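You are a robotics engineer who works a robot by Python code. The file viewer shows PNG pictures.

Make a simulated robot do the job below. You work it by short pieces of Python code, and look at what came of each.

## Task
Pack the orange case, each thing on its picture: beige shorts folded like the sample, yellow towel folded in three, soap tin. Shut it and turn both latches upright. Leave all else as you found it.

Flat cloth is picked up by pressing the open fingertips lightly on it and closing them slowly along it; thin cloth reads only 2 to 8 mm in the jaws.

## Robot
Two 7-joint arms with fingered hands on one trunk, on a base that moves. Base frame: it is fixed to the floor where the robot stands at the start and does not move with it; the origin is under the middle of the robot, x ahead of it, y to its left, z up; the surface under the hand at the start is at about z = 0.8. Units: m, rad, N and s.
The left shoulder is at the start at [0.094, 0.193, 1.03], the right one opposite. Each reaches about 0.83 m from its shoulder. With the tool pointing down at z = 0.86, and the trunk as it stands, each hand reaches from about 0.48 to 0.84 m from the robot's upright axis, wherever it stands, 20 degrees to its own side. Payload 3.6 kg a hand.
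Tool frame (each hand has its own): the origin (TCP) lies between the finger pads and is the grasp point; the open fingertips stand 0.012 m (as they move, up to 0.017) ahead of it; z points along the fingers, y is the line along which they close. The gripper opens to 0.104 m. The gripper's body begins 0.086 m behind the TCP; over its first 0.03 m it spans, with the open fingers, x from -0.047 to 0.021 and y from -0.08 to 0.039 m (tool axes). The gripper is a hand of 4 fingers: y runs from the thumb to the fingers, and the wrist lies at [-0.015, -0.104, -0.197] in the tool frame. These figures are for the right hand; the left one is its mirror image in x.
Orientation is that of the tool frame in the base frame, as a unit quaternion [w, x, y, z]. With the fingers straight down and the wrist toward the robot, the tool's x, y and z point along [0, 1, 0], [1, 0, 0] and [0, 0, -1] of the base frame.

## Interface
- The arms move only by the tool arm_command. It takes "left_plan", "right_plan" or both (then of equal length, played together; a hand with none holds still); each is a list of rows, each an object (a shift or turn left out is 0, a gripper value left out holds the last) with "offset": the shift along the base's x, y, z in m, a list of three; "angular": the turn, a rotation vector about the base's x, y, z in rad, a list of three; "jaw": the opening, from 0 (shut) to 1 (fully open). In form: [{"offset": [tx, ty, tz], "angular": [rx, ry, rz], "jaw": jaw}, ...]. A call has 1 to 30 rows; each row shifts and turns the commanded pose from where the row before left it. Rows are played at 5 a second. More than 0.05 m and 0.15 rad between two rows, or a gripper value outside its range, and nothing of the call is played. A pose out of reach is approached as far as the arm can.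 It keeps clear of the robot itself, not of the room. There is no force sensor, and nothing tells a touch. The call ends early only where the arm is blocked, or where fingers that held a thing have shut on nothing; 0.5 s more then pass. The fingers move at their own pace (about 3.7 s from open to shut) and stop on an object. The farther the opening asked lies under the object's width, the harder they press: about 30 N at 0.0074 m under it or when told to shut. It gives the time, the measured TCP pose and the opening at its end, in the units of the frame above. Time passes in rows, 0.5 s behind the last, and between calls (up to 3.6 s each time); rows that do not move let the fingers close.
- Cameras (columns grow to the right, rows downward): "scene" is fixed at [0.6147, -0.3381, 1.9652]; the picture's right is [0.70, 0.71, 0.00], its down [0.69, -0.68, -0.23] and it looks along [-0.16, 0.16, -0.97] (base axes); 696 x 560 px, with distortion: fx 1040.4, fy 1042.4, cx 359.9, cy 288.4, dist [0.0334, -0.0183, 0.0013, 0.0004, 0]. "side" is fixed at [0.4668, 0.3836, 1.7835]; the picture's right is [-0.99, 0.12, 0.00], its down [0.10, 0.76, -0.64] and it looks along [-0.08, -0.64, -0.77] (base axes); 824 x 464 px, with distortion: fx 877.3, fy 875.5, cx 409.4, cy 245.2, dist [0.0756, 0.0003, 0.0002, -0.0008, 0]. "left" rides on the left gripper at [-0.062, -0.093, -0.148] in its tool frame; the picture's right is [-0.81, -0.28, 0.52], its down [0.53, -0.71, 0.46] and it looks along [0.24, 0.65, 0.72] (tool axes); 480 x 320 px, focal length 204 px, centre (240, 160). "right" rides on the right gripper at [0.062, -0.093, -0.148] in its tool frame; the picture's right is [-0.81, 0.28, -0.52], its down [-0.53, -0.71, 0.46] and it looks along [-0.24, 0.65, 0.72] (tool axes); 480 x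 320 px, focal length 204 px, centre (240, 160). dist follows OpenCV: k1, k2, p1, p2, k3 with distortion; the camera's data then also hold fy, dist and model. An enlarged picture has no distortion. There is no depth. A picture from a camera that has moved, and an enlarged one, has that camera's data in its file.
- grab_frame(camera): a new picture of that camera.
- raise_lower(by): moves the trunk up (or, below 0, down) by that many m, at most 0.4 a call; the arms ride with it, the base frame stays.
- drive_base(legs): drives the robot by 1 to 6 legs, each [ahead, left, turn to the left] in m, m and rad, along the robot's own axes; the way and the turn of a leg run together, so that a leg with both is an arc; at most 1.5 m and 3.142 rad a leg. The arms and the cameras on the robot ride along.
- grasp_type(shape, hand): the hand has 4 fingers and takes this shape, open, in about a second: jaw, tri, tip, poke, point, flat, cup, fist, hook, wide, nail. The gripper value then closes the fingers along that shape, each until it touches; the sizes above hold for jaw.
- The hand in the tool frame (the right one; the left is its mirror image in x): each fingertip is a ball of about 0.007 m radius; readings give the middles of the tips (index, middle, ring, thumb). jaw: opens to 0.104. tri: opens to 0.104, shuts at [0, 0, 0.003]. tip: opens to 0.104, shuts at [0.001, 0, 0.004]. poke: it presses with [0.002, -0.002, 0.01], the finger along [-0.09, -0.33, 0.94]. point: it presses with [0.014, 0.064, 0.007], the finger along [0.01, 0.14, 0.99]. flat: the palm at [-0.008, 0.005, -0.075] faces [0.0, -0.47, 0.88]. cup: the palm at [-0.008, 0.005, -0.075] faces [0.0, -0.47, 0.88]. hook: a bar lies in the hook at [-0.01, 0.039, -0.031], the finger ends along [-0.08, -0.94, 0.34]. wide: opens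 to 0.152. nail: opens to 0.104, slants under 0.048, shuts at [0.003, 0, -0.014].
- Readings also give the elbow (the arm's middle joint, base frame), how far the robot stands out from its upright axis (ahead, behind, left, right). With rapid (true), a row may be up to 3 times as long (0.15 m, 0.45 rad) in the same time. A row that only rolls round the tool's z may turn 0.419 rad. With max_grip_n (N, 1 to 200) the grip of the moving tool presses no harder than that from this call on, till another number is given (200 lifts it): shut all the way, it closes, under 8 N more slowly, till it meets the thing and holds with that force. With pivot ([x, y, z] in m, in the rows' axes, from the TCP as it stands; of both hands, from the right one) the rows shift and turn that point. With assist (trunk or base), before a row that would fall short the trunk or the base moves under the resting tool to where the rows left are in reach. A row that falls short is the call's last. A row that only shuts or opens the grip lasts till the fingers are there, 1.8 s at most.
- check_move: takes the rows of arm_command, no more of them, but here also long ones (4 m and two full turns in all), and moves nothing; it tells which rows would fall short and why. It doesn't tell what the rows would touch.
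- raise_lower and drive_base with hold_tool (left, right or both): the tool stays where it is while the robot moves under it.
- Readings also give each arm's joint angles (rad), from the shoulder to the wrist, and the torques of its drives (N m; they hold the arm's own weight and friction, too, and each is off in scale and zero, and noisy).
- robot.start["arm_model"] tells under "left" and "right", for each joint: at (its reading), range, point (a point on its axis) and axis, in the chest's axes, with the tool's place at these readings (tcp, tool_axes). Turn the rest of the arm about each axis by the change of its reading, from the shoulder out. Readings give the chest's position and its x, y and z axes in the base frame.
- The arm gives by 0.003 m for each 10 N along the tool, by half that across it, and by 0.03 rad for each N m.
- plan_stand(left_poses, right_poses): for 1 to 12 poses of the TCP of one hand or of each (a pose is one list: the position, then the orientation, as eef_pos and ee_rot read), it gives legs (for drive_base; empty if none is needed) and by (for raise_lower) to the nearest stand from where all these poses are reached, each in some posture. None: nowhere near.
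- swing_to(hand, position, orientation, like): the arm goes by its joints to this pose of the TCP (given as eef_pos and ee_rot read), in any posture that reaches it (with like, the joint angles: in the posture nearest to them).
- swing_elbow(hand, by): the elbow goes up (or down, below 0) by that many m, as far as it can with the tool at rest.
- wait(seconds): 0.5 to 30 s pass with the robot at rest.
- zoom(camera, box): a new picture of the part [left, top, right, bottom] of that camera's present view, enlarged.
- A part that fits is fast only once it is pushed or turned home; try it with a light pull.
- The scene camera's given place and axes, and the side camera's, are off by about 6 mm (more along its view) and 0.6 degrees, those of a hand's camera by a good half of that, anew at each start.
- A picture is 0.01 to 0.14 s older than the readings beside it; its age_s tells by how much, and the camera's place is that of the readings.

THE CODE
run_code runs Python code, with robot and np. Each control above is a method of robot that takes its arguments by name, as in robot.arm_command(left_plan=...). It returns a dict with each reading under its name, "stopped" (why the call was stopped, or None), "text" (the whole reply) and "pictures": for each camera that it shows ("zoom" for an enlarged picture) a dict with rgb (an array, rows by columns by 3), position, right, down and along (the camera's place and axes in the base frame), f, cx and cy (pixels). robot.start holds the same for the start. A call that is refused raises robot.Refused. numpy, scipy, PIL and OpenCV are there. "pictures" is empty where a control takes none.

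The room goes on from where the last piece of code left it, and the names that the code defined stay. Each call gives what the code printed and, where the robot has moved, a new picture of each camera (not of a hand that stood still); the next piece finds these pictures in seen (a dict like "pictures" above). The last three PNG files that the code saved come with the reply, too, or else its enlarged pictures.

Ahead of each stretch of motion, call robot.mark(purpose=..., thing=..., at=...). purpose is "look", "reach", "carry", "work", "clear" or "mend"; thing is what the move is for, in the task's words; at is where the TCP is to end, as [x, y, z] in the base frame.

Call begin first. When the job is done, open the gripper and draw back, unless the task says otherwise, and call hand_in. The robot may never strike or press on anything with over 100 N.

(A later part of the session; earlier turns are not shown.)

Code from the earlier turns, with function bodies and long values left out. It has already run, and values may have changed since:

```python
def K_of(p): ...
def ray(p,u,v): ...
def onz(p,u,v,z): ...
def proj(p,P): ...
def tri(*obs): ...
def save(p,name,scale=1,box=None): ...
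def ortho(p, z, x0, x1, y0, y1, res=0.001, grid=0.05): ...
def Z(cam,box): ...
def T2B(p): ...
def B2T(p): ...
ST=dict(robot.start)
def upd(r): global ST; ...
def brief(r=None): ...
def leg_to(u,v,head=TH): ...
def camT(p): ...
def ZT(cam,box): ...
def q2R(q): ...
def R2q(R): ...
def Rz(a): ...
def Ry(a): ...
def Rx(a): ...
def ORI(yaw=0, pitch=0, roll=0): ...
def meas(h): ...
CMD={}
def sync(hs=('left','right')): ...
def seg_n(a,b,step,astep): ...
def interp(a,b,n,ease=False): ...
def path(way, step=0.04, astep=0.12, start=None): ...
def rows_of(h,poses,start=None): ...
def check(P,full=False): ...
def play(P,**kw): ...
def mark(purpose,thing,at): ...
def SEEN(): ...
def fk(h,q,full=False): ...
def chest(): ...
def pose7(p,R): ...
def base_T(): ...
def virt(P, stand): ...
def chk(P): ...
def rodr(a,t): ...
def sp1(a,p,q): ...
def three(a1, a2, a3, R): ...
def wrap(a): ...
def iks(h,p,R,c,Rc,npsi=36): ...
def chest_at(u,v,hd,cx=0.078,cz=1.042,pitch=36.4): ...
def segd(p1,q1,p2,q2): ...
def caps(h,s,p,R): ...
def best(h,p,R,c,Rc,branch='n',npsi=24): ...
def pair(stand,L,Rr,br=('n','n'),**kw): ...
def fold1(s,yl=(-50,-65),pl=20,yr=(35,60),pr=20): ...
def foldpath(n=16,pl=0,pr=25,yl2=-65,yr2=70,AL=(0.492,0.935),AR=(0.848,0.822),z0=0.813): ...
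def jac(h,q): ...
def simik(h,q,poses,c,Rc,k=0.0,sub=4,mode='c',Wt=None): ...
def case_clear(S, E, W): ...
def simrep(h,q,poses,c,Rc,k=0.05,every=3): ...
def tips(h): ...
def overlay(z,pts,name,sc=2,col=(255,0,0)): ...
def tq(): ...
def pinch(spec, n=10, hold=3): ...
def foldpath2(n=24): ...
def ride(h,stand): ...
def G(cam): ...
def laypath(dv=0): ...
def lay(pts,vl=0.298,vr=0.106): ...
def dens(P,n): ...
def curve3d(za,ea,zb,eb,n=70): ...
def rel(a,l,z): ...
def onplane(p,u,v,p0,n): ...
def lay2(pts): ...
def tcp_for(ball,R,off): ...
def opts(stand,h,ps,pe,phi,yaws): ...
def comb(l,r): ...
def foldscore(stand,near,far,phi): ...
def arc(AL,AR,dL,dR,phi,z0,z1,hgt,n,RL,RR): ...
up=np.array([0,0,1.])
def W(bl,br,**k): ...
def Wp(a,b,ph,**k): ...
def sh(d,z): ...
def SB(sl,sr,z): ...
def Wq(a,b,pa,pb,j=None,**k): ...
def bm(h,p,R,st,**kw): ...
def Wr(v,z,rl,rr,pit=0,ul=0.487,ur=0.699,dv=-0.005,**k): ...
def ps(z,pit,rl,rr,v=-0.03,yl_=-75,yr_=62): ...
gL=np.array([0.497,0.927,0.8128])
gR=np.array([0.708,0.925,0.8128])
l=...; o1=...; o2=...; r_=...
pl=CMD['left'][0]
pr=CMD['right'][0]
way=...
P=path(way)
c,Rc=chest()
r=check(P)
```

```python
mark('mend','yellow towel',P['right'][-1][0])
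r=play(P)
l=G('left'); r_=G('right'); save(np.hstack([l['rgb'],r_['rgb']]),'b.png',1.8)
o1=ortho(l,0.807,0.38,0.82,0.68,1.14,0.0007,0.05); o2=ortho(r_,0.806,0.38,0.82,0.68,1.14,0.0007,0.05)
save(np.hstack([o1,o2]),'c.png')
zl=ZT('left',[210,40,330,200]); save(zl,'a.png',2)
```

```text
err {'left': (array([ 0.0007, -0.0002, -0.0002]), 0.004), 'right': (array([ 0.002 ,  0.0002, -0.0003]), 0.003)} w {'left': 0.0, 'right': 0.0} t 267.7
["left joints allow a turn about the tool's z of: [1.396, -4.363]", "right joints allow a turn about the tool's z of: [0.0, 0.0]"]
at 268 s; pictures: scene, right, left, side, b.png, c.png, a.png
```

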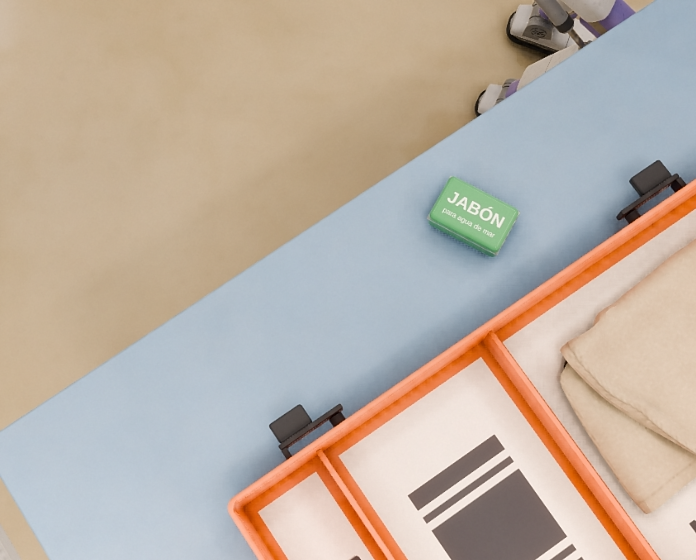

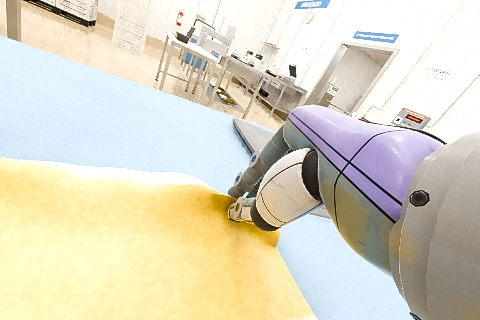

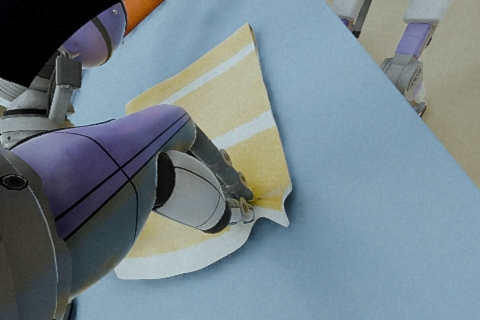

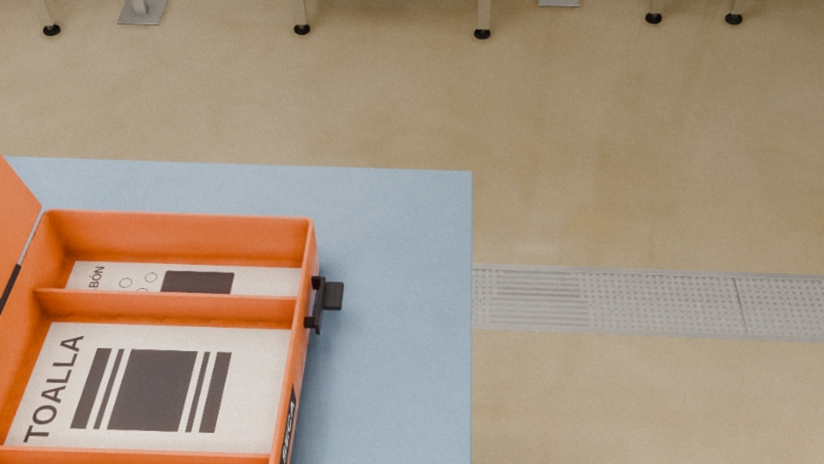

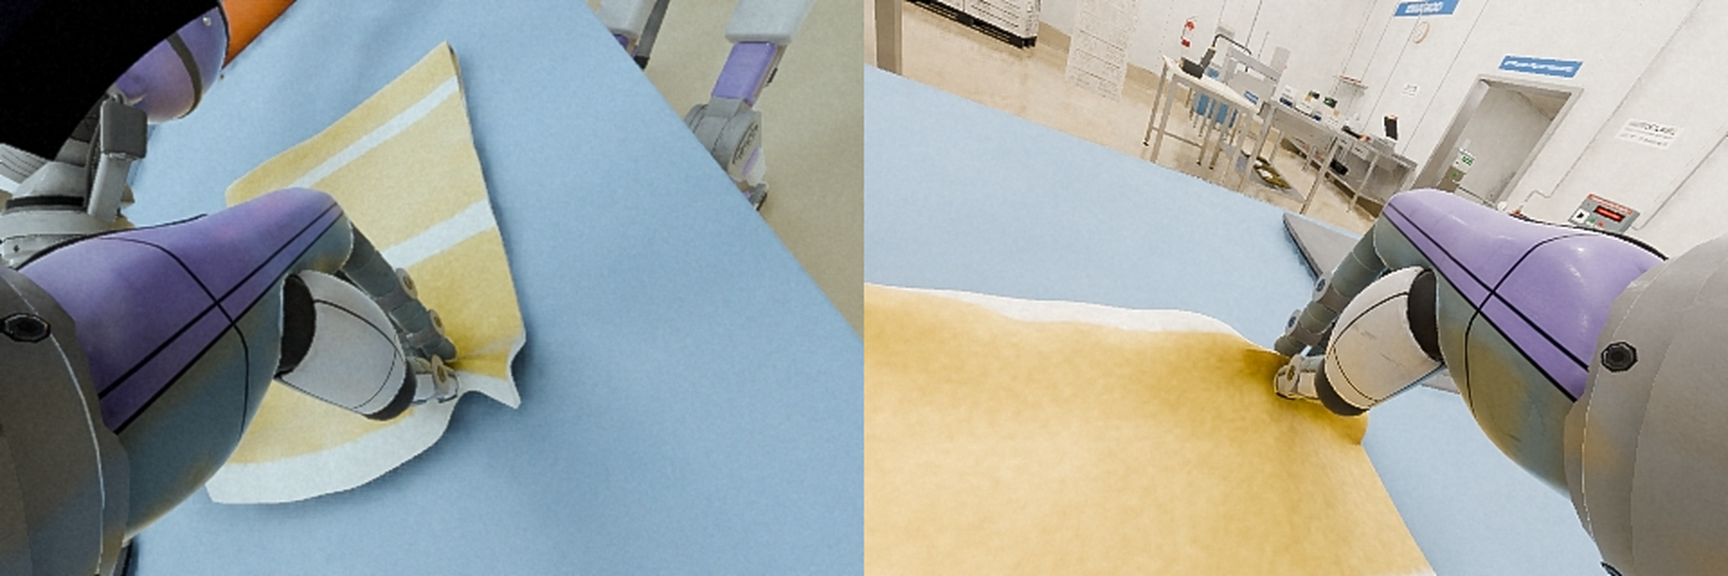

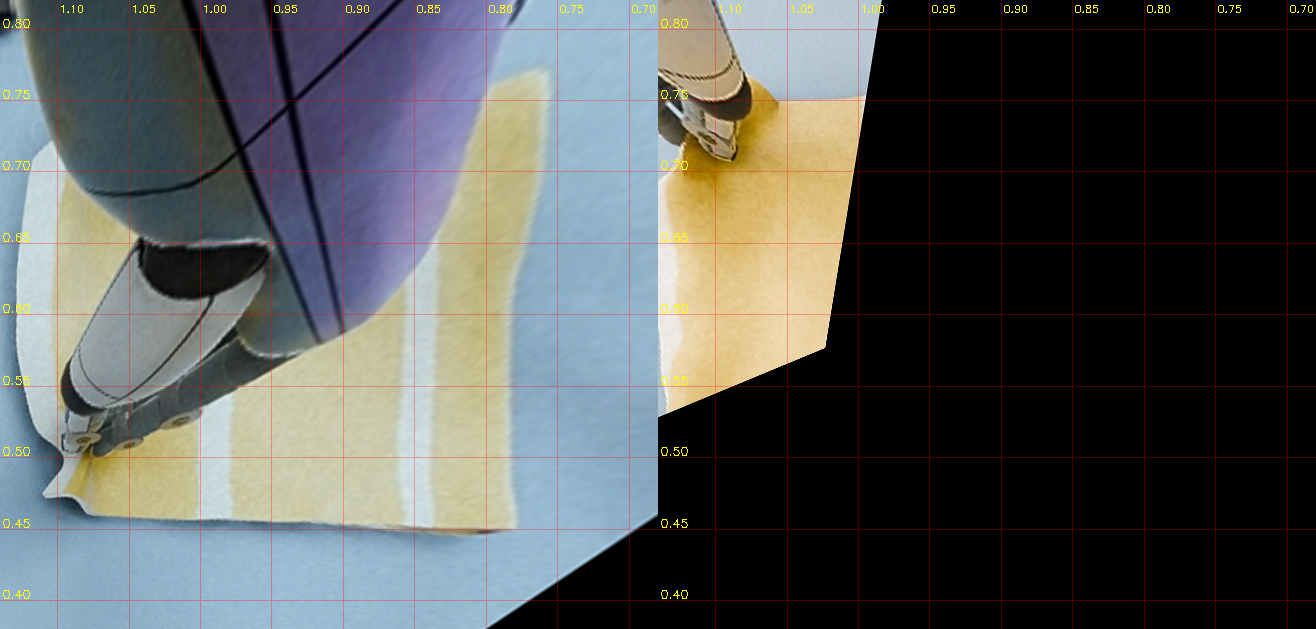

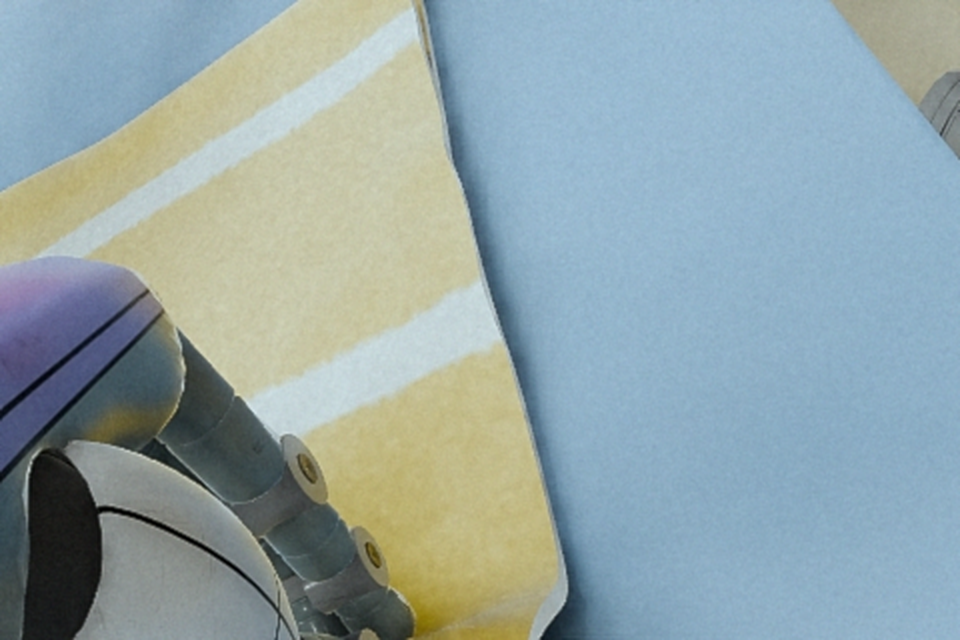

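```python
pl=CMD['left'][0]; pr=CMD['right'][0]
RL1=ORI(-76); RR1=ORI(64)
way=[dict(left=(pl+[0,0.002,0.002],CMD['left'][1],0.36),right=(pr+[0,0.002,0.004],CMD['right'][1],0.36),n=6),
     Wq(pl+[0,-0.02,0.035],pr+[0,-0.025,0.035],3,22,0.36,n=3)]
mark('clear','yellow towel',way[-1]['right'][0])
r=play(path(way)); tq()
l=G('left'); r_=G('right'); save(np.hstack([l['rgb'],r_['rgb']]),'b.png',1.8)
```

```text
err {'left': (array([ 0.0008, -0.0005, -0.0002]), 0.003), 'right': (array([ 0.0027, -0.0006, -0.0002]), 0.003)} w {'left': 0.0373, 'right': 0.0363} t 270.9
["left joints allow a turn about the tool's z of: [1.396, -4.363]", "right joints allow a turn about the tool's z of: [1.222, -0.175]"]
tqL [16.46, 0.48, 5.32, 0.78, 0.61, 0.04, 0.0] tqR [20.2, -0.62, 6.29, 1.19, -0.02, 0.62, 0.06]
tipsL [[-0.0064, 0.0255, 0.0037], [0.0118, 0.0258, 0.0034], [0.0271, 0.0255, -0.0004], [0.0, -0.0269, 0.0029]]
tipsR [[0.006, 0.026, 0.0047], [-0.0109, 0.0259, 0.0036], [-0.0269, 0.0267, 0.0002], [0.001, -0.027, 0.0023]]
at 271 s; pictures: scene, right, left, side, b.png
```

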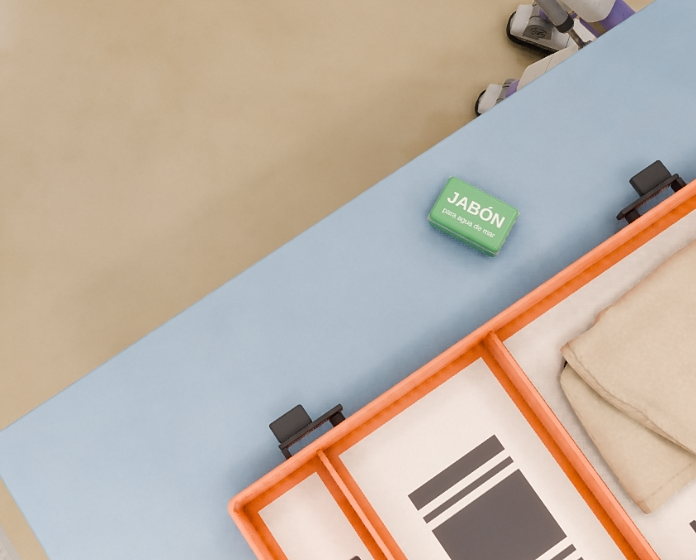

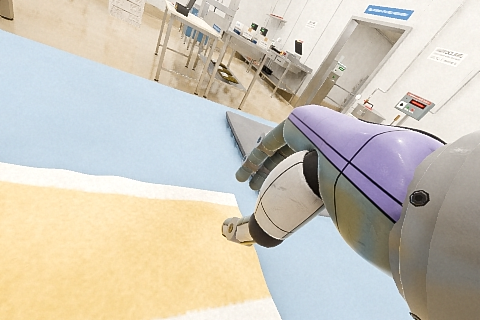

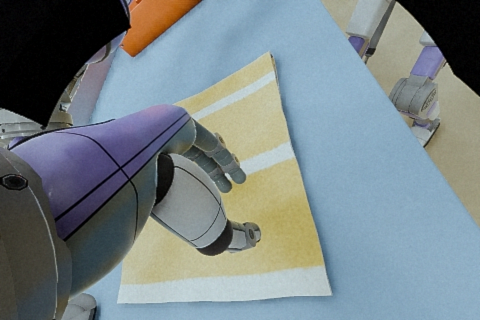

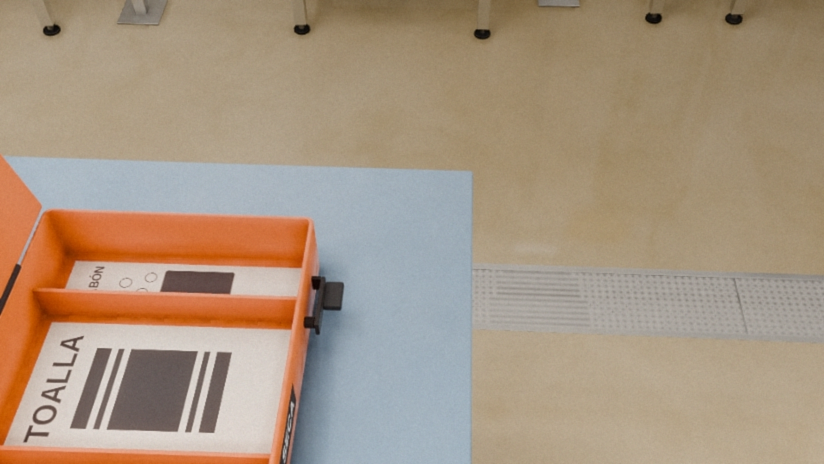

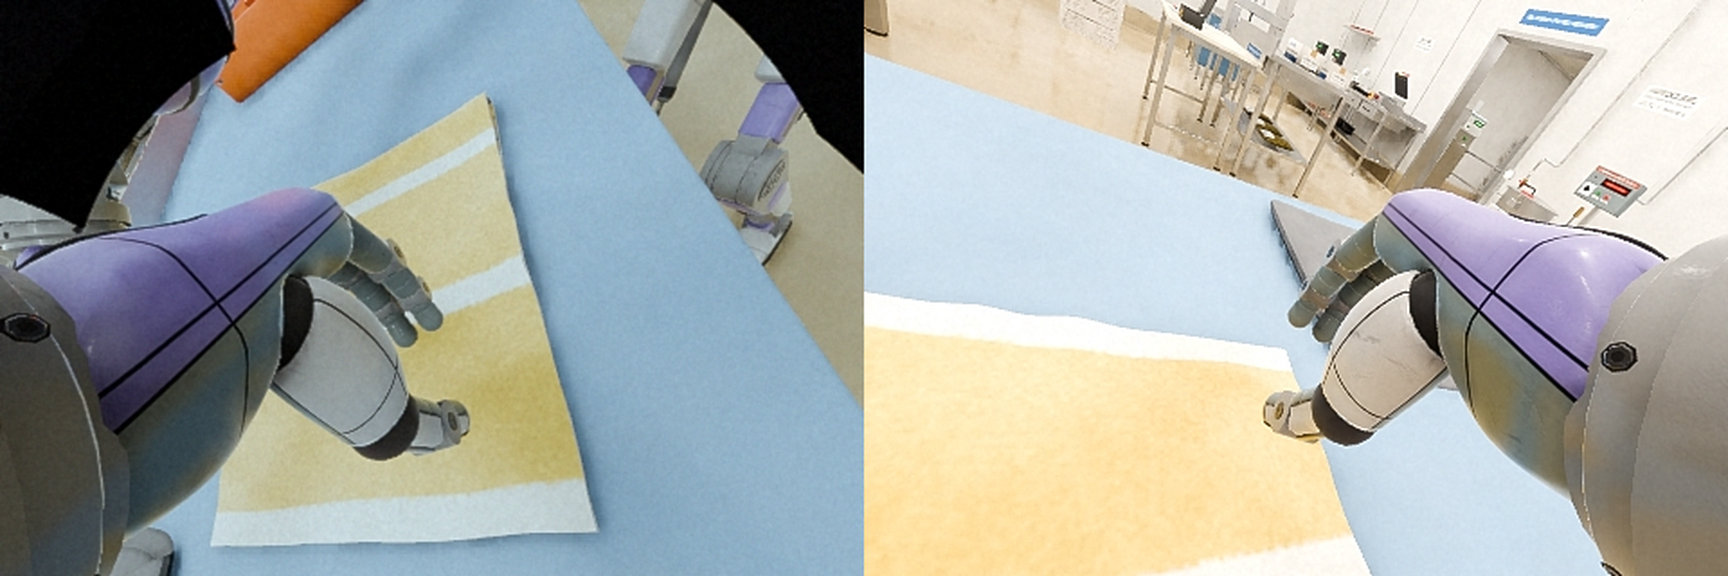

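```python
P=path([Wq([0.497,0.958,0.85],[0.706,0.956,0.85],0,3,0.36,step=0.03,astep=0.09)])
mark('reach','yellow towel',P['right'][-1][0])
r=play(P)
l=G('left'); r_=G('right'); save(np.hstack([l['rgb'],r_['rgb']]),'b.png',1.8)
o1=ortho(l,0.805,0.42,0.80,0.76,1.16,0.0006,0.02); o2=ortho(r_,0.805,0.42,0.80,0.76,1.16,0.0006,0.02)
save(np.hstack([o1,o2]),'c.png')
zl=ZT('left',[230,110,350,270]); save(zl,'a.png',2)
```

```text
err {'left': (array([ 0.0009, -0.0005, -0.001 ]), 0.007), 'right': (array([ 0.0022, -0.001 , -0.0001]), 0.002)} w {'left': 0.0373, 'right': 0.0363} t 272.2
["left joints allow a turn about the tool's z of: [1.92, -3.665]", "right joints allow a turn about the tool's z of: [1.571, -0.873]"]
at 272 s; pictures: scene, right, left, side, b.png, c.png, a.png
```

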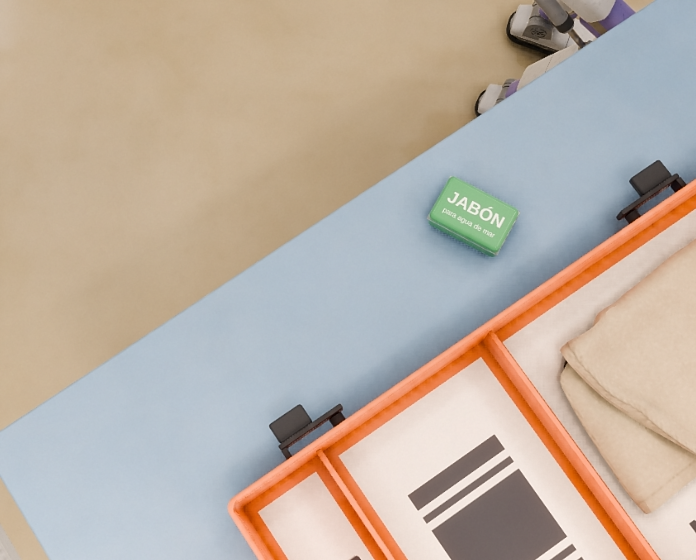

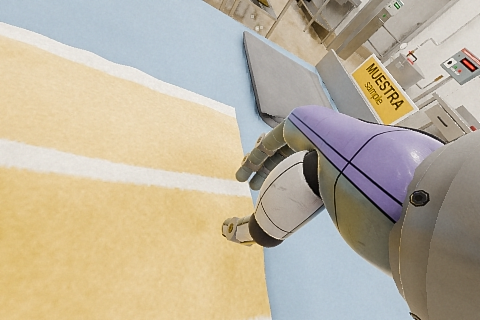

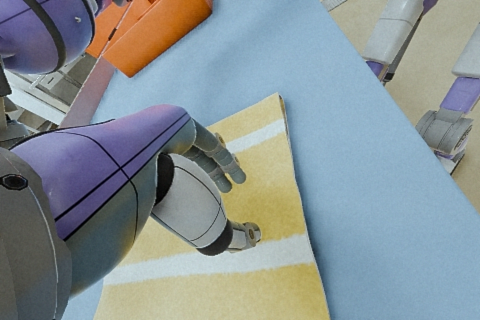

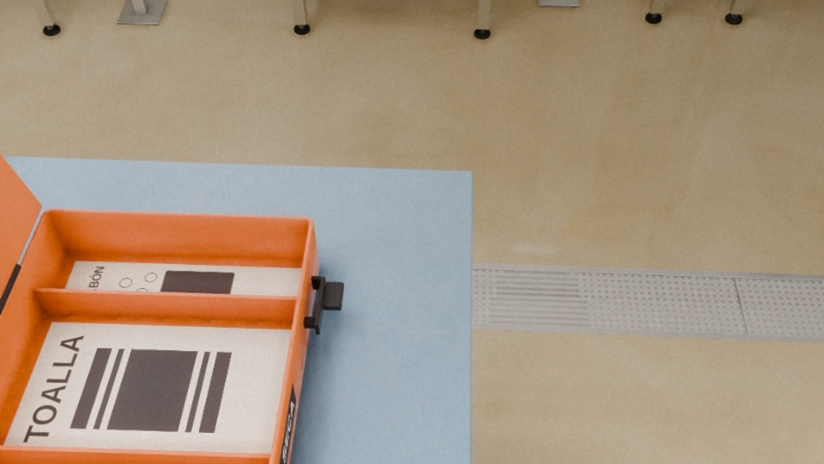

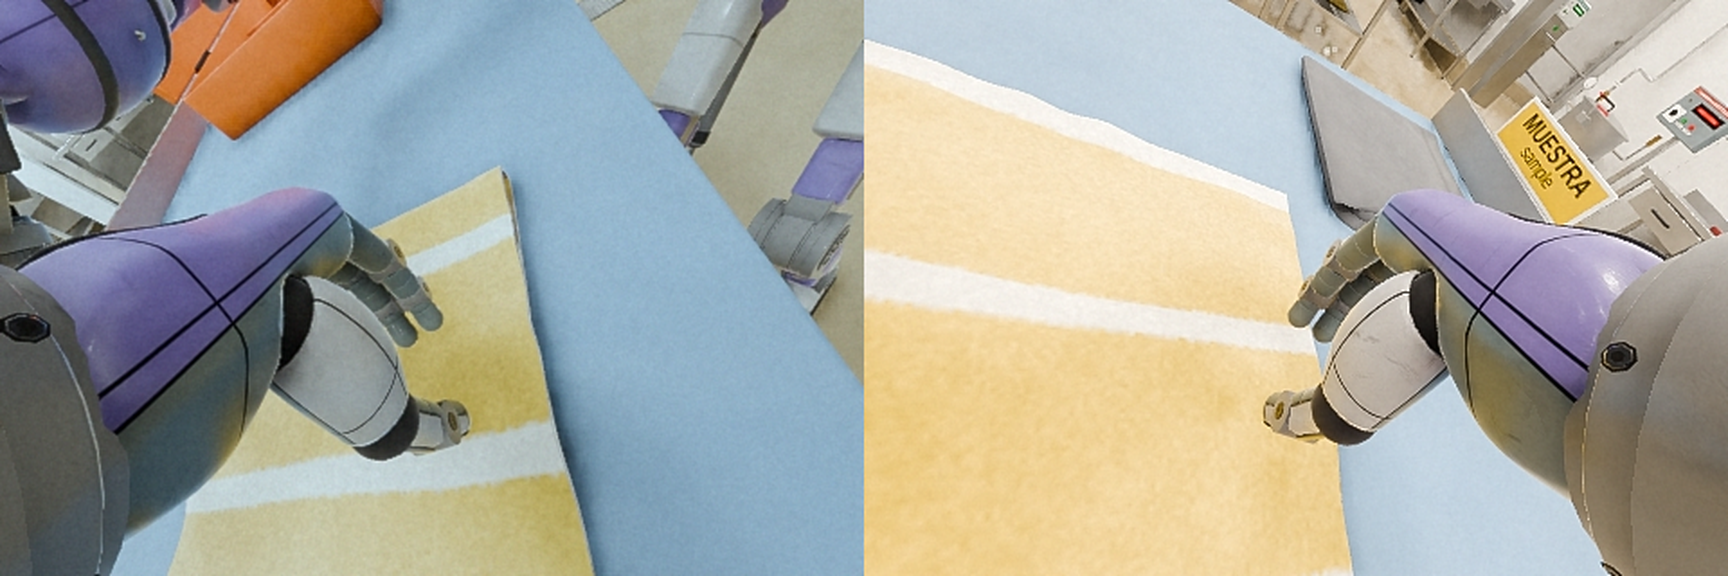

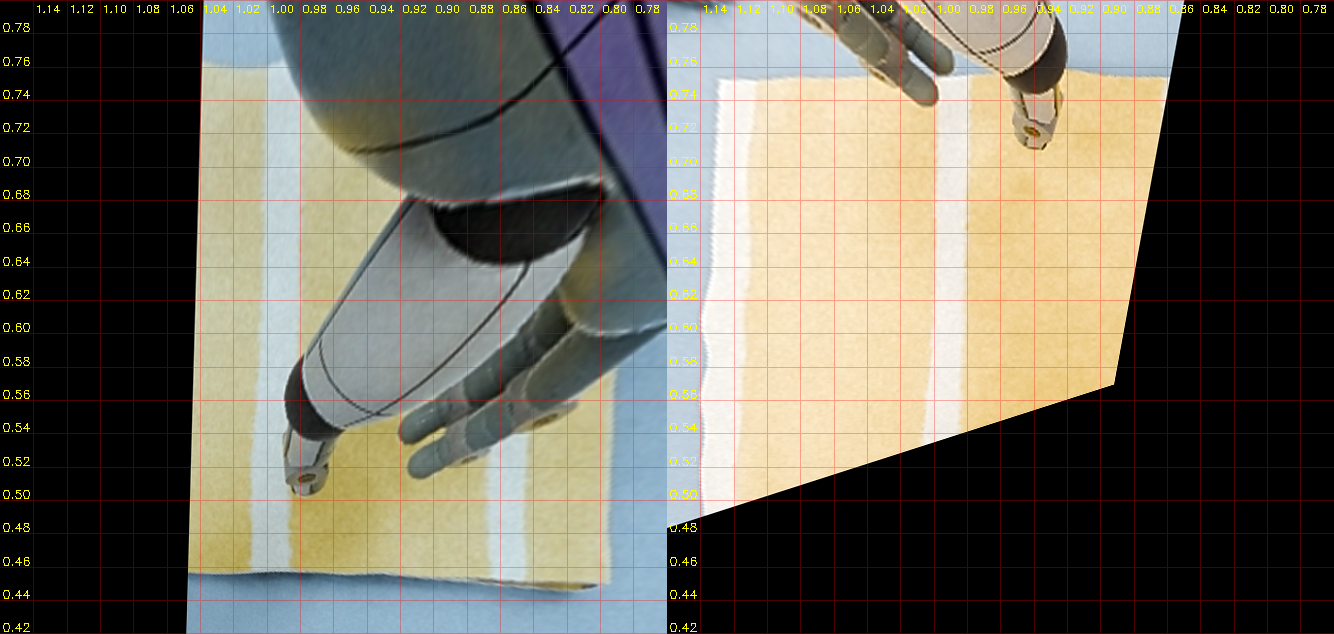

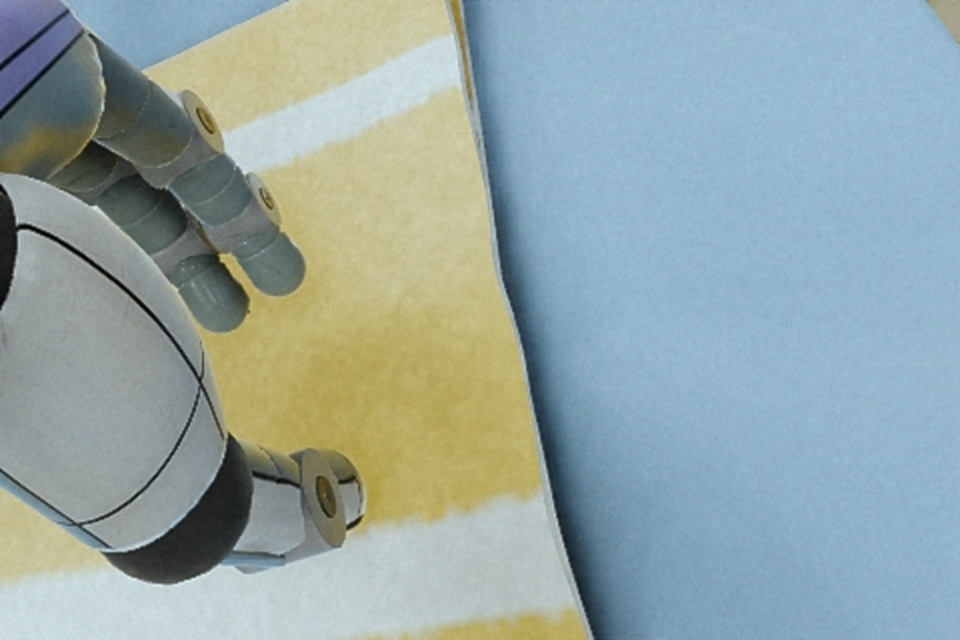

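```python
gL=np.array([0.497,0.9635,0.8143]); gR=np.array([0.706,0.9565,0.8133])
mark('reach','yellow towel',gR)
r=play(path([Wq(gL+up*0.014,gR+up*0.014,-3,0,None,n=2),Wq(gL,gR,-3,-1,None,n=3)])); tq()
mark('work','yellow towel',gR+[0,-0.03,0.06])
r=play(pinch({'left':(0.008,0.0),'right':(-0.008,0.0)},n=8,hold=3)); tq()
pl=CMD['left'][0]; pr=CMD['right'][0]
r=play(path([Wq(pl+up*0.012,pr+up*0.012,-3,-1,n=2),Wq(pl+[0,-0.03,0.065],pr+[0,-0.03,0.066],0,0,n=3)]))
l=G('left'); r_=G('right'); save(np.hstack([l['rgb'],r_['rgb']]),'b.png',1.8)
zl=ZT('left',[190,110,350,290]); save(zl,'a.png',2)
```

```text
err {'left': (array([ 0.0009, -0.0007,  0.0031]), 0.008), 'right': (array([ 0.0024, -0.0013,  0.0028]), 0.005)} w {'left': 0.0376, 'right': 0.0363} t 273.6
["left joints allow a turn about the tool's z of: [1.92, -3.665]", "right joints allow a turn about the tool's z of: [1.571, -0.698]"]
tqL [12.88, 1.63, 3.82, 1.33, 0.03, 0.11, 0.0] tqR [16.14, 0.19, 5.33, 0.73, -0.08, 0.09, 0.07]
tipsL [[-0.0064, 0.0255, 0.0037], [0.0118, 0.0258, 0.0034], [0.0271, 0.0255, -0.0004], [0.0, -0.0269, 0.0029]]
tipsR [[0.006, 0.026, 0.0047], [-0.0109, 0.0259, 0.0036], [-0.0269, 0.0267, 0.0002], [0.001, -0.027, 0.0023]]
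err {'left': (array([ 0.0026, -0.0007,  0.0035]), 0.01), 'right': (array([ 0.002 , -0.0008,  0.0029]), 0.006)} w {'left': 0.0, 'right': 0.0} t 276.2
["left joints allow a turn about the tool's z of: [1.92, -3.491]", "right joints allow a turn about the tool's z of: [1.571, -0.873]"]
tqL [12.02, 1.48, 3.55, 1.17, 0.14, -0.55, 0.05] tqR [16.17, 0.5, 5.45, 0.63, -0.17, 0.07, 0.05]
tipsL [[-0.0072, 0.003, 0.0048], [0.0118, 0.0031, 0.0044], [0.028, 0.0001, 0.0], [-0.0004, -0.0127, 0.0034]]
tipsR [[0.0074, 0.0025, 0.004], [-0.0052, 0.0045, 0.0046], [-0.0265, 0.0, 0.0004], [0.001, -0.0155, 0.003]]
err {'left': (array([ 0.0005, -0.0007, -0.0005]), 0.006), 'right': (array([ 0.0018, -0.0003,  0.0002]), 0.004)} w {'left': 0.0, 'right': 0.0} t 277.7
["left joints allow a turn about the tool's z of: [1.745, -3.491]", "right joints allow a turn about the tool's z of: [1.745, -1.047]"]
at 278 s; pictures: scene, right, left, side, b.png, a.png
```

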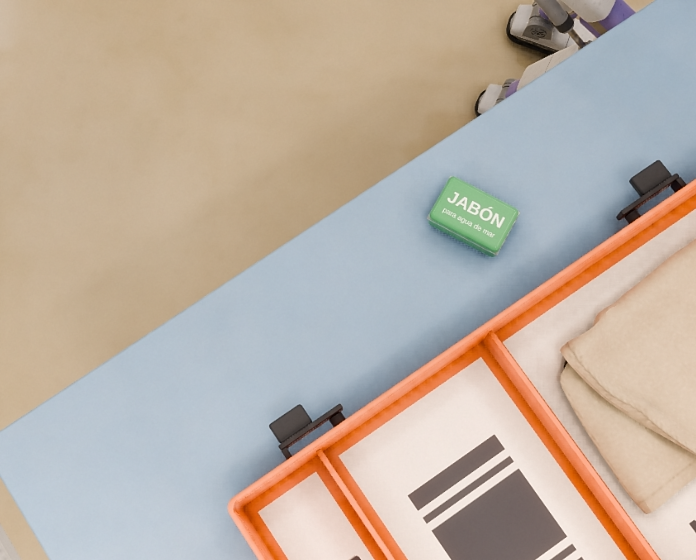

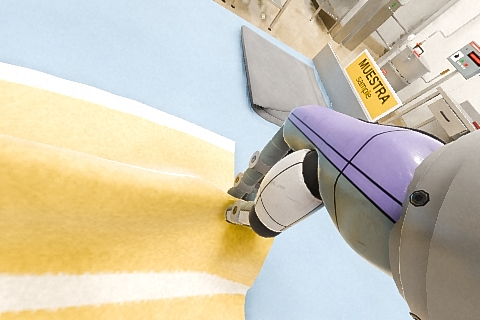

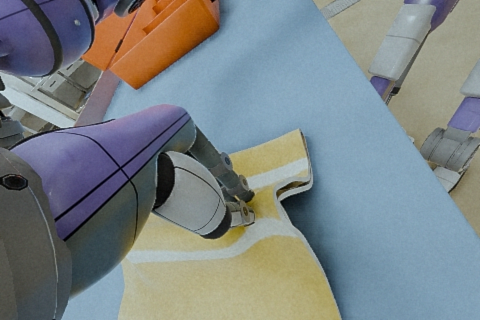

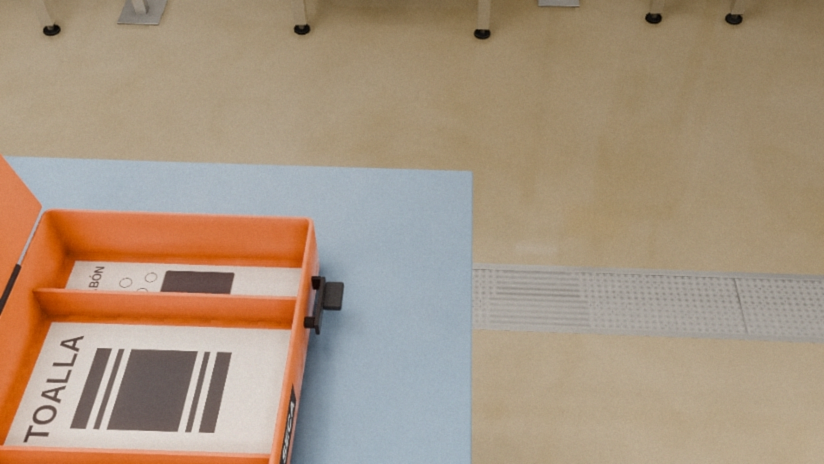

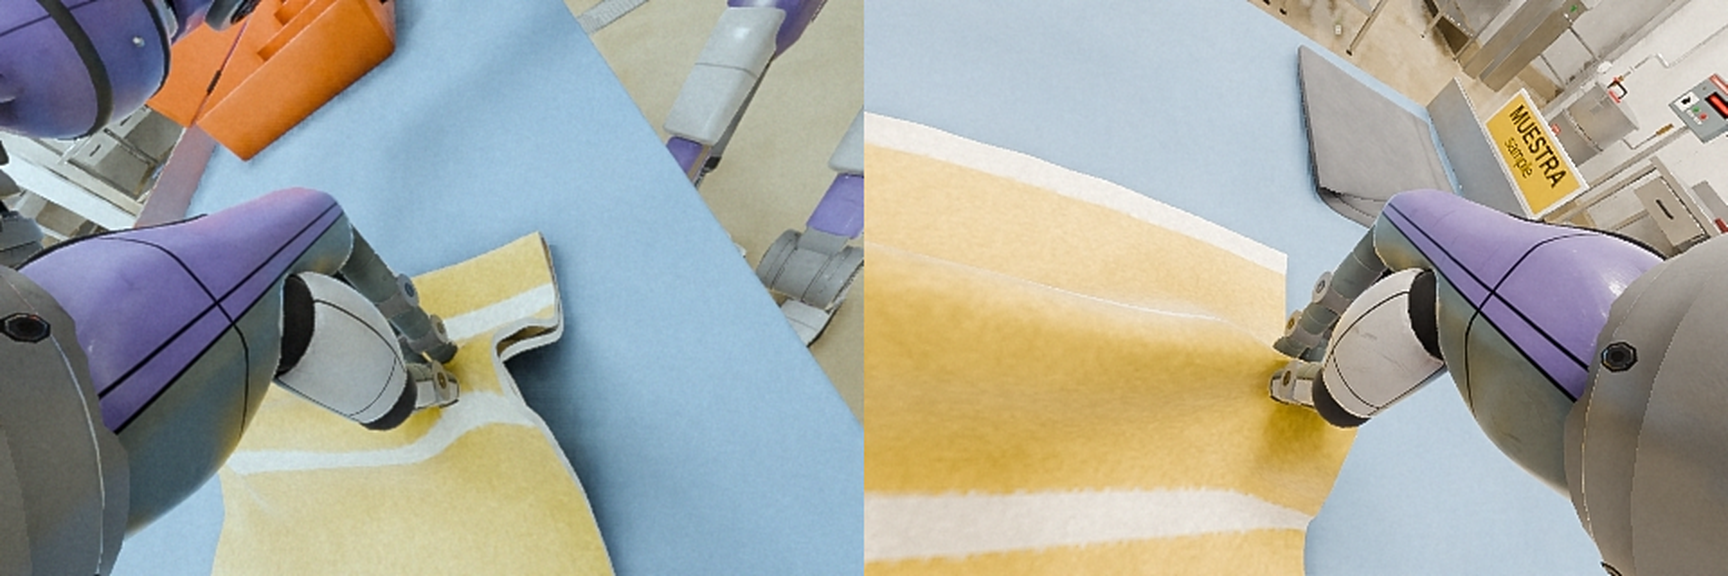

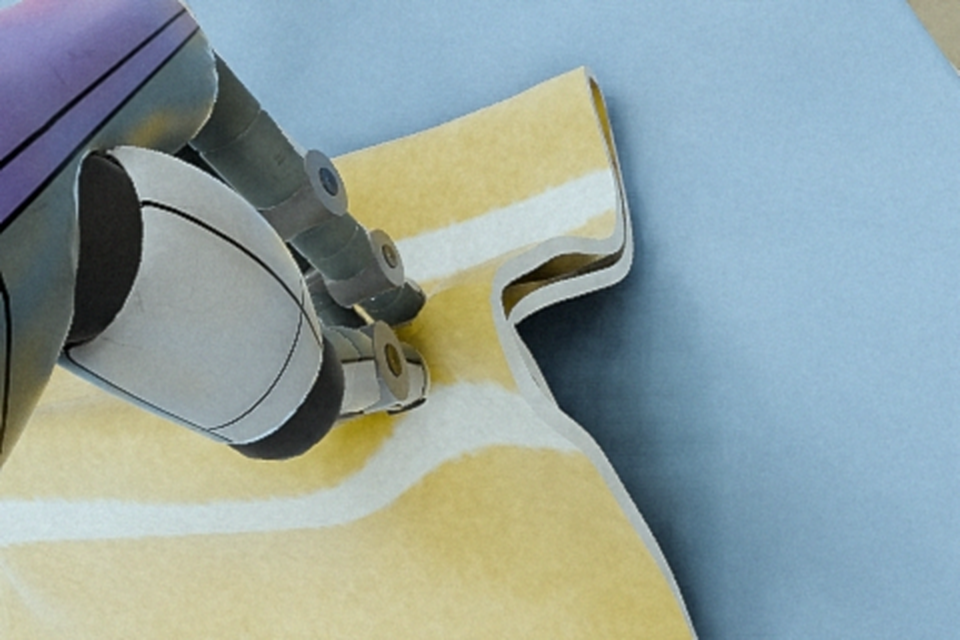

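```python
pl=CMD['left'][0]; pr=CMD['right'][0]; print(pl,pr)
P=path([Wq(pl+[0,-0.06,0.08],pr+[0,-0.06,0.08],0,5,step=0.025),Wq(pl+[0,-0.10,0.135],pr+[0,-0.10,0.135],0,10,step=0.025)])
mark('work','yellow towel',P['right'][-1][0])
r=play(P)
l=G('left'); r_=G('right'); save(np.hstack([l['rgb'],r_['rgb']]),'b.png',1.8)
zl=ZT('left',[190,150,370,320]); save(zl,'a.png',2)
```

```text
[0.4989 0.9257 0.8793] [0.7025 0.9193 0.8793]
err {'left': (array([ 0.0012, -0.0004, -0.0006]), 0.006), 'right': (array([ 0.0022, -0.001 , -0.0005]), 0.006)} w {'left': 0.0, 'right': 0.0} t 279.9
["left joints allow a turn about the tool's z of: [1.745, -3.491]", "right joints allow a turn about the tool's z of: [2.618, -1.571]"]
at 281 s; pictures: scene, right, left, side, b.png, a.png
```

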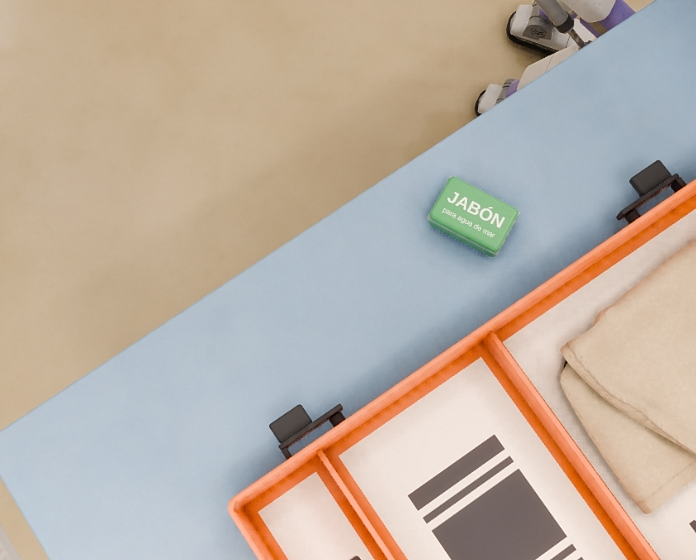

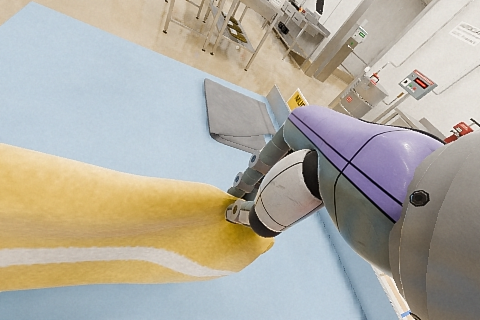

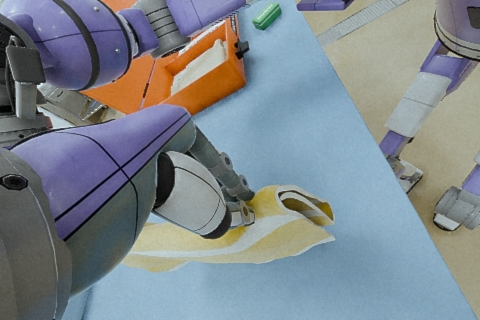

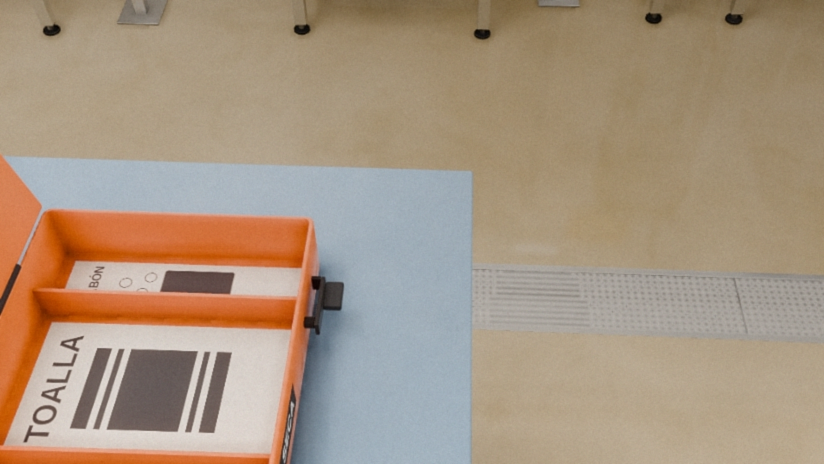

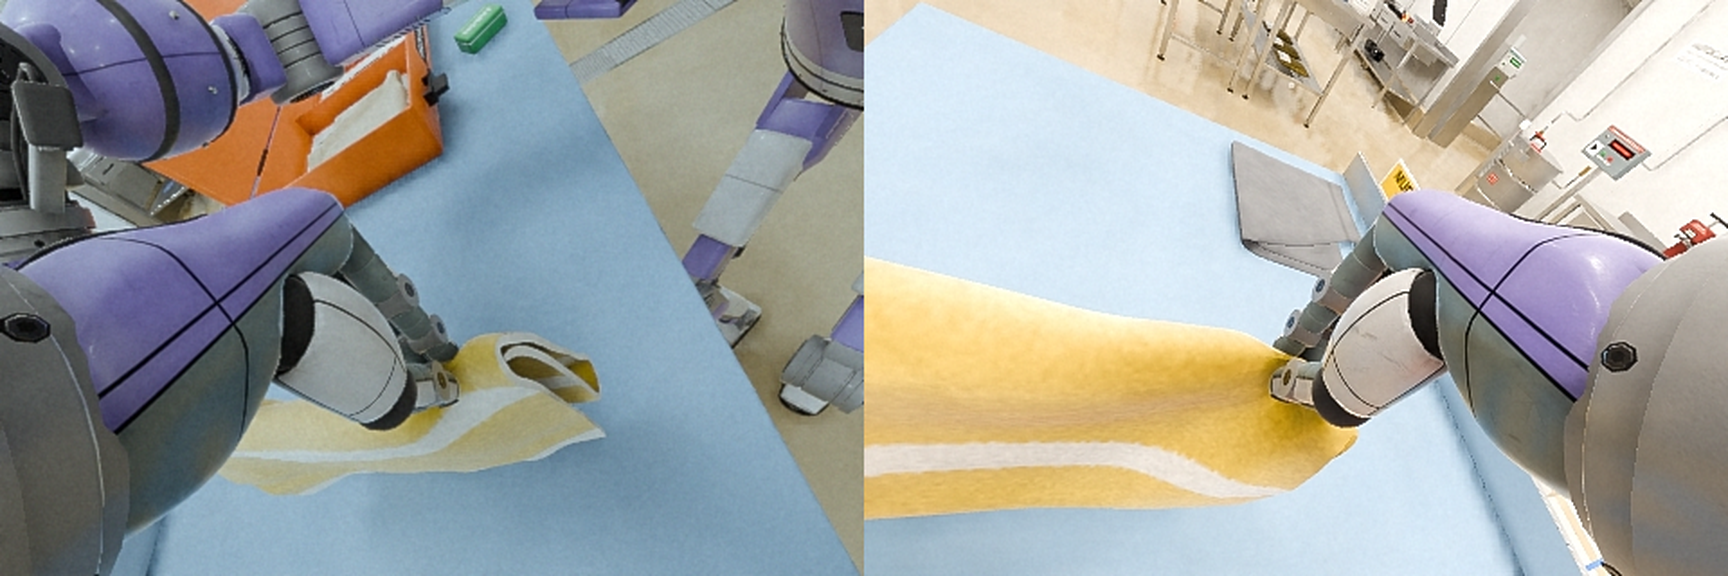

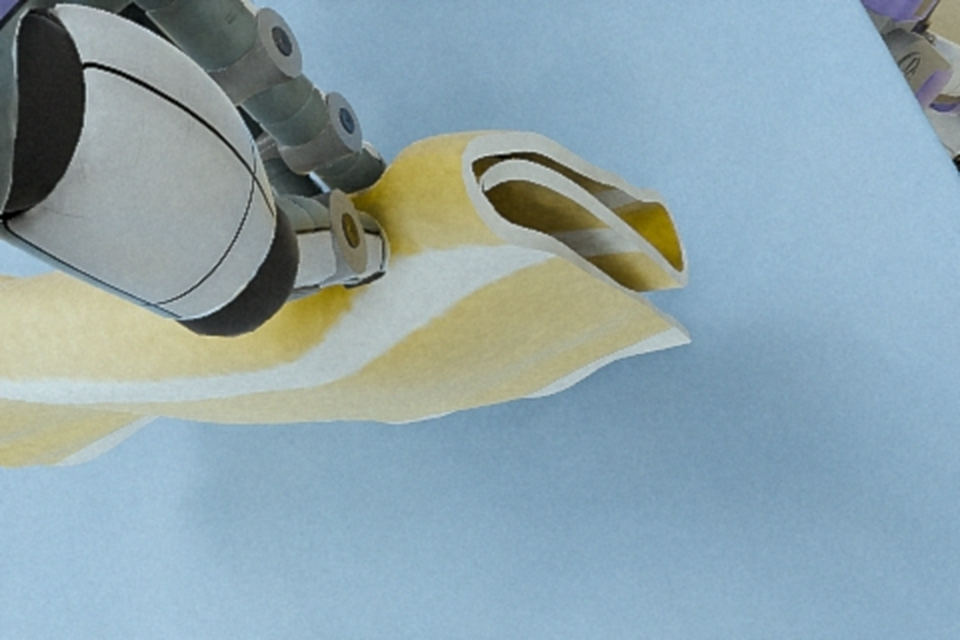

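```python
print(ST['stands out (ahead, behind, left, right)'] if 'stands out (ahead, behind, left, right)' in ST else [k for k in ST if 'stand' in k])
def bs(h,p,R,st):
    c_,Rc_=chest_at(*st); s=best(h,np.array(p,float),R,c_,Rc_,npsi=16)
    if not s: return -1
    return round(float(s[0]['mg']),2)
for st in [(0.14,-0.22,25),(0.14,-0.30,25),(0.14,-0.25,34),(0.14,-0.33,34),(0.14,-0.40,34),(0.14,-0.15,20)]:
    out=[]
    for v,z,pit,rl,rr in [(-0.19,1.115,12,0,15),(-0.02,1.115,12,0,15),(-0.035,0.835,6,5,5),(-0.175,0.835,6,5,5)]:
        out.append((bs('left',(0.64,v,z),Rx(rl)@Ry(-pit)@RL1,st),bs('right',(0.844,v,z),Rx(rr)@Ry(-pit)@RR1,st)))
    print(st,out)
```

```text
['stands out']
(0.14, -0.22, 25) [(0.38, 0.61), (0.4, 0.63), (0.71, 0.98), (0.52, 0.89)]
(0.14, -0.3, 25) [(0.47, 0.6), (0.32, 0.55), (0.75, 0.74), (0.68, 0.96)]
(0.14, -0.25, 34) [(0.23, 0.54), (0.38, 0.58), (0.63, 0.96), (0.36, 0.97)]
(0.14, -0.33, 34) [(0.37, 0.63), (0.32, 0.62), (0.72, 0.92), (0.53, 0.92)]
(0.14, -0.4, 34) [(0.4, 0.6), (-1, -1), (0.67, 0.64), (0.64, 0.97)]
(0.14, -0.15, 20) [(0.33, 0.57), (0.46, 0.59), (0.77, 1.0), (0.46, 0.9)]
at 281 s; pictures: none, as the robot has not moved
```

```python
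stand=(0.133,-0.27,25)
def Wc(v,z,pit,rl,rr,ul=0.638,ur=0.842,**k): return dict(left=([ul,v,z],Rx(rl)@Ry(-pit)@RL1,None),right=([ur,v,z],Rx(rr)@Ry(-pit)@RR1,None),**k)
top=Wc(-0.18,1.115,11,0,14)
V=virt({h:[top[h]] for h in('left','right')},stand)
print(V['left'][0][0],V['right'][0][0])
pl=CMD['left'][0]; pr=CMD['right'][0]
P=path([dict(left=V['left'][0],right=V['right'][0],step=0.025)])
lay=[Wc(-0.185,1.0,9,2,10,step=0.025),Wc(-0.11,0.91,7,4,7,step=0.02),Wc(-0.04,0.84,6,5,5,step=0.02)]
PL=virt(path(lay,start={h:top[h][:2] for h in('left','right')}),stand)
Pall={h:P[h]+PL[h] for h in P}; print(len(P['left']),len(PL['left']))
r=check(Pall)
c,Rc=chest()
oR=simrep('right',np.array(ST['right_joint angles']),P['right'],c,Rc,every=3); oL=simrep('left',np.array(ST['left_joint angles']),P['left'],c,Rc,every=3)
c2,Rc2=chest_at(*stand); PT=path(lay,start={h:top[h][:2] for h in('left','right')})
_=simrep('right',oR[-1][0],PT['right'],c2,Rc2,every=3); _=simrep('left',oL[-1][0],PT['left'],c2,Rc2,every=3)
```

```text
[0.6175 0.7371 1.115 ] [0.8192 0.7679 1.115 ]
8 16
every row is in reach
left fingertips at the last pose, as now bent (base frame): [[0.739, 0.75, 0.834], [0.756, 0.754, 0.836], [0.772, 0.76, 0.843], [0.742, 0.766, 0.837]]
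right fingertips at the last pose, as now bent (base frame): [[0.945, 0.755, 0.836], [0.957, 0.749, 0.837], [0.974, 0.736, 0.842], [0.943, 0.737, 0.835]]
r 0 E [0.625 0.429 1.063] W [0.683 0.677 1.202] clear 0.104 mg 0.68 [ 2.28  0.79 -1.13  1.62  1.46 -1.26  0.33]
r 3 E [0.624 0.429 1.073] W [0.72  0.651 1.232] clear 0.113 mg 0.65 [ 2.32  0.79 -1.07  1.45  1.51 -1.28  0.09]
r 6 E [0.623 0.439 1.088] W [0.759 0.625 1.263] clear 0.130 mg 0.60 [ 2.37  0.75 -1.02  1.22  1.56 -1.31 -0.16]
r 7 E [0.622 0.445 1.094] W [0.772 0.616 1.273] clear 0.138 mg 0.58 [ 2.39  0.73 -1.    1.13  1.57 -1.32 -0.25]
right min clear 0.104 min margin 0.58
l 0 E [0.275 1.04  1.083] W [0.496 0.919 1.224] clear 0.245 mg 0.48 [ 2.33  0.46 -1.12  1.6   2.1  -1.53 -0.61]
l 3 E [0.307 1.007 1.11 ] W [0.521 0.883 1.26 ] clear 0.238 mg 0.51 [ 2.42  0.3  -1.11  1.45  2.03 -1.5  -0.57]
l 6 E [0.334 0.965 1.137] W [0.546 0.846 1.295] clear 0.265 mg 0.46 [ 2.51  0.14 -1.11  1.25  1.96 -1.47 -0.56]
l 7 E [0.342 0.948 1.147] W [0.554 0.834 1.307] clear 0.275 mg 0.43 [ 2.54  0.08 -1.1   1.17  1.94 -1.46 -0.57]
left min clear 0.238 min margin 0.43
r 0 E [ 0.6   -0.478  1.081] W [ 0.774 -0.322  1.252] clear 0.148 mg 0.62 [ 2.35  0.74 -1.    1.19  1.56 -1.3  -0.23]
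r 3 E [ 0.599 -0.495  1.046] W [ 0.778 -0.318  1.19 ] clear 0.138 mg 0.76 [ 2.21  0.81 -1.01  1.31  1.53 -1.23 -0.22]
r 6 E [ 0.603 -0.484  1.025] W [ 0.781 -0.289  1.142] clear 0.122 mg 0.84 [ 2.12  0.77 -1.04  1.33  1.48 -1.16 -0.19]
r 9 E [ 0.608 -0.456  1.008] W [ 0.785 -0.247  1.102] clear 0.088 mg 0.90 [ 2.07  0.68 -1.08  1.29  1.41 -1.11 -0.16]
r 12 E [ 0.61  -0.421  0.993] W [ 0.787 -0.203  1.062] clear 0.055 mg 0.94 [ 2.03  0.57 -1.11  1.2   1.34 -1.05 -0.15]
r 15 E [ 0.608 -0.378  0.979] W [ 0.789 -0.157  1.023] clear 0.018 mg 0.83 [ 1.99  0.43 -1.14  1.05  1.29 -0.99 -0.16]
right min clear 0.018 min margin 0.62
l 0 E [0.401 0.079 1.132] W [ 0.591 -0.077  1.285] clear 0.193 mg 0.47 [ 2.5   0.12 -1.11  1.25  1.91 -1.44 -0.54]
l 3 E [0.405 0.094 1.092] W [ 0.595 -0.084  1.219] clear 0.157 mg 0.56 [ 2.37  0.16 -1.17  1.4   1.83 -1.36 -0.5 ]
l 6 E [0.399 0.114 1.059] W [ 0.599 -0.064  1.168] clear 0.134 mg 0.63 [ 2.27  0.23 -1.2   1.48  1.78 -1.33 -0.53]
l 9 E [0.385 0.136 1.031] W [ 0.602 -0.03   1.126] clear 0.118 mg 0.68 [ 2.18  0.31 -1.22  1.52  1.75 -1.32 -0.61]
l 12 E [0.368 0.154 1.005] W [0.605 0.008 1.084] clear 0.091 mg 0.69 [ 2.09  0.39 -1.23  1.52  1.72 -1.32 -0.71]
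l 15 E [0.351 0.168 0.983] W [0.607 0.048 1.043] clear 0.063 mg 0.70 [ 2.01  0.46 -1.23  1.49  1.71 -1.31 -0.83]
left min clear 0.063 min margin 0.47
at 282 s; pictures: scene, side
```

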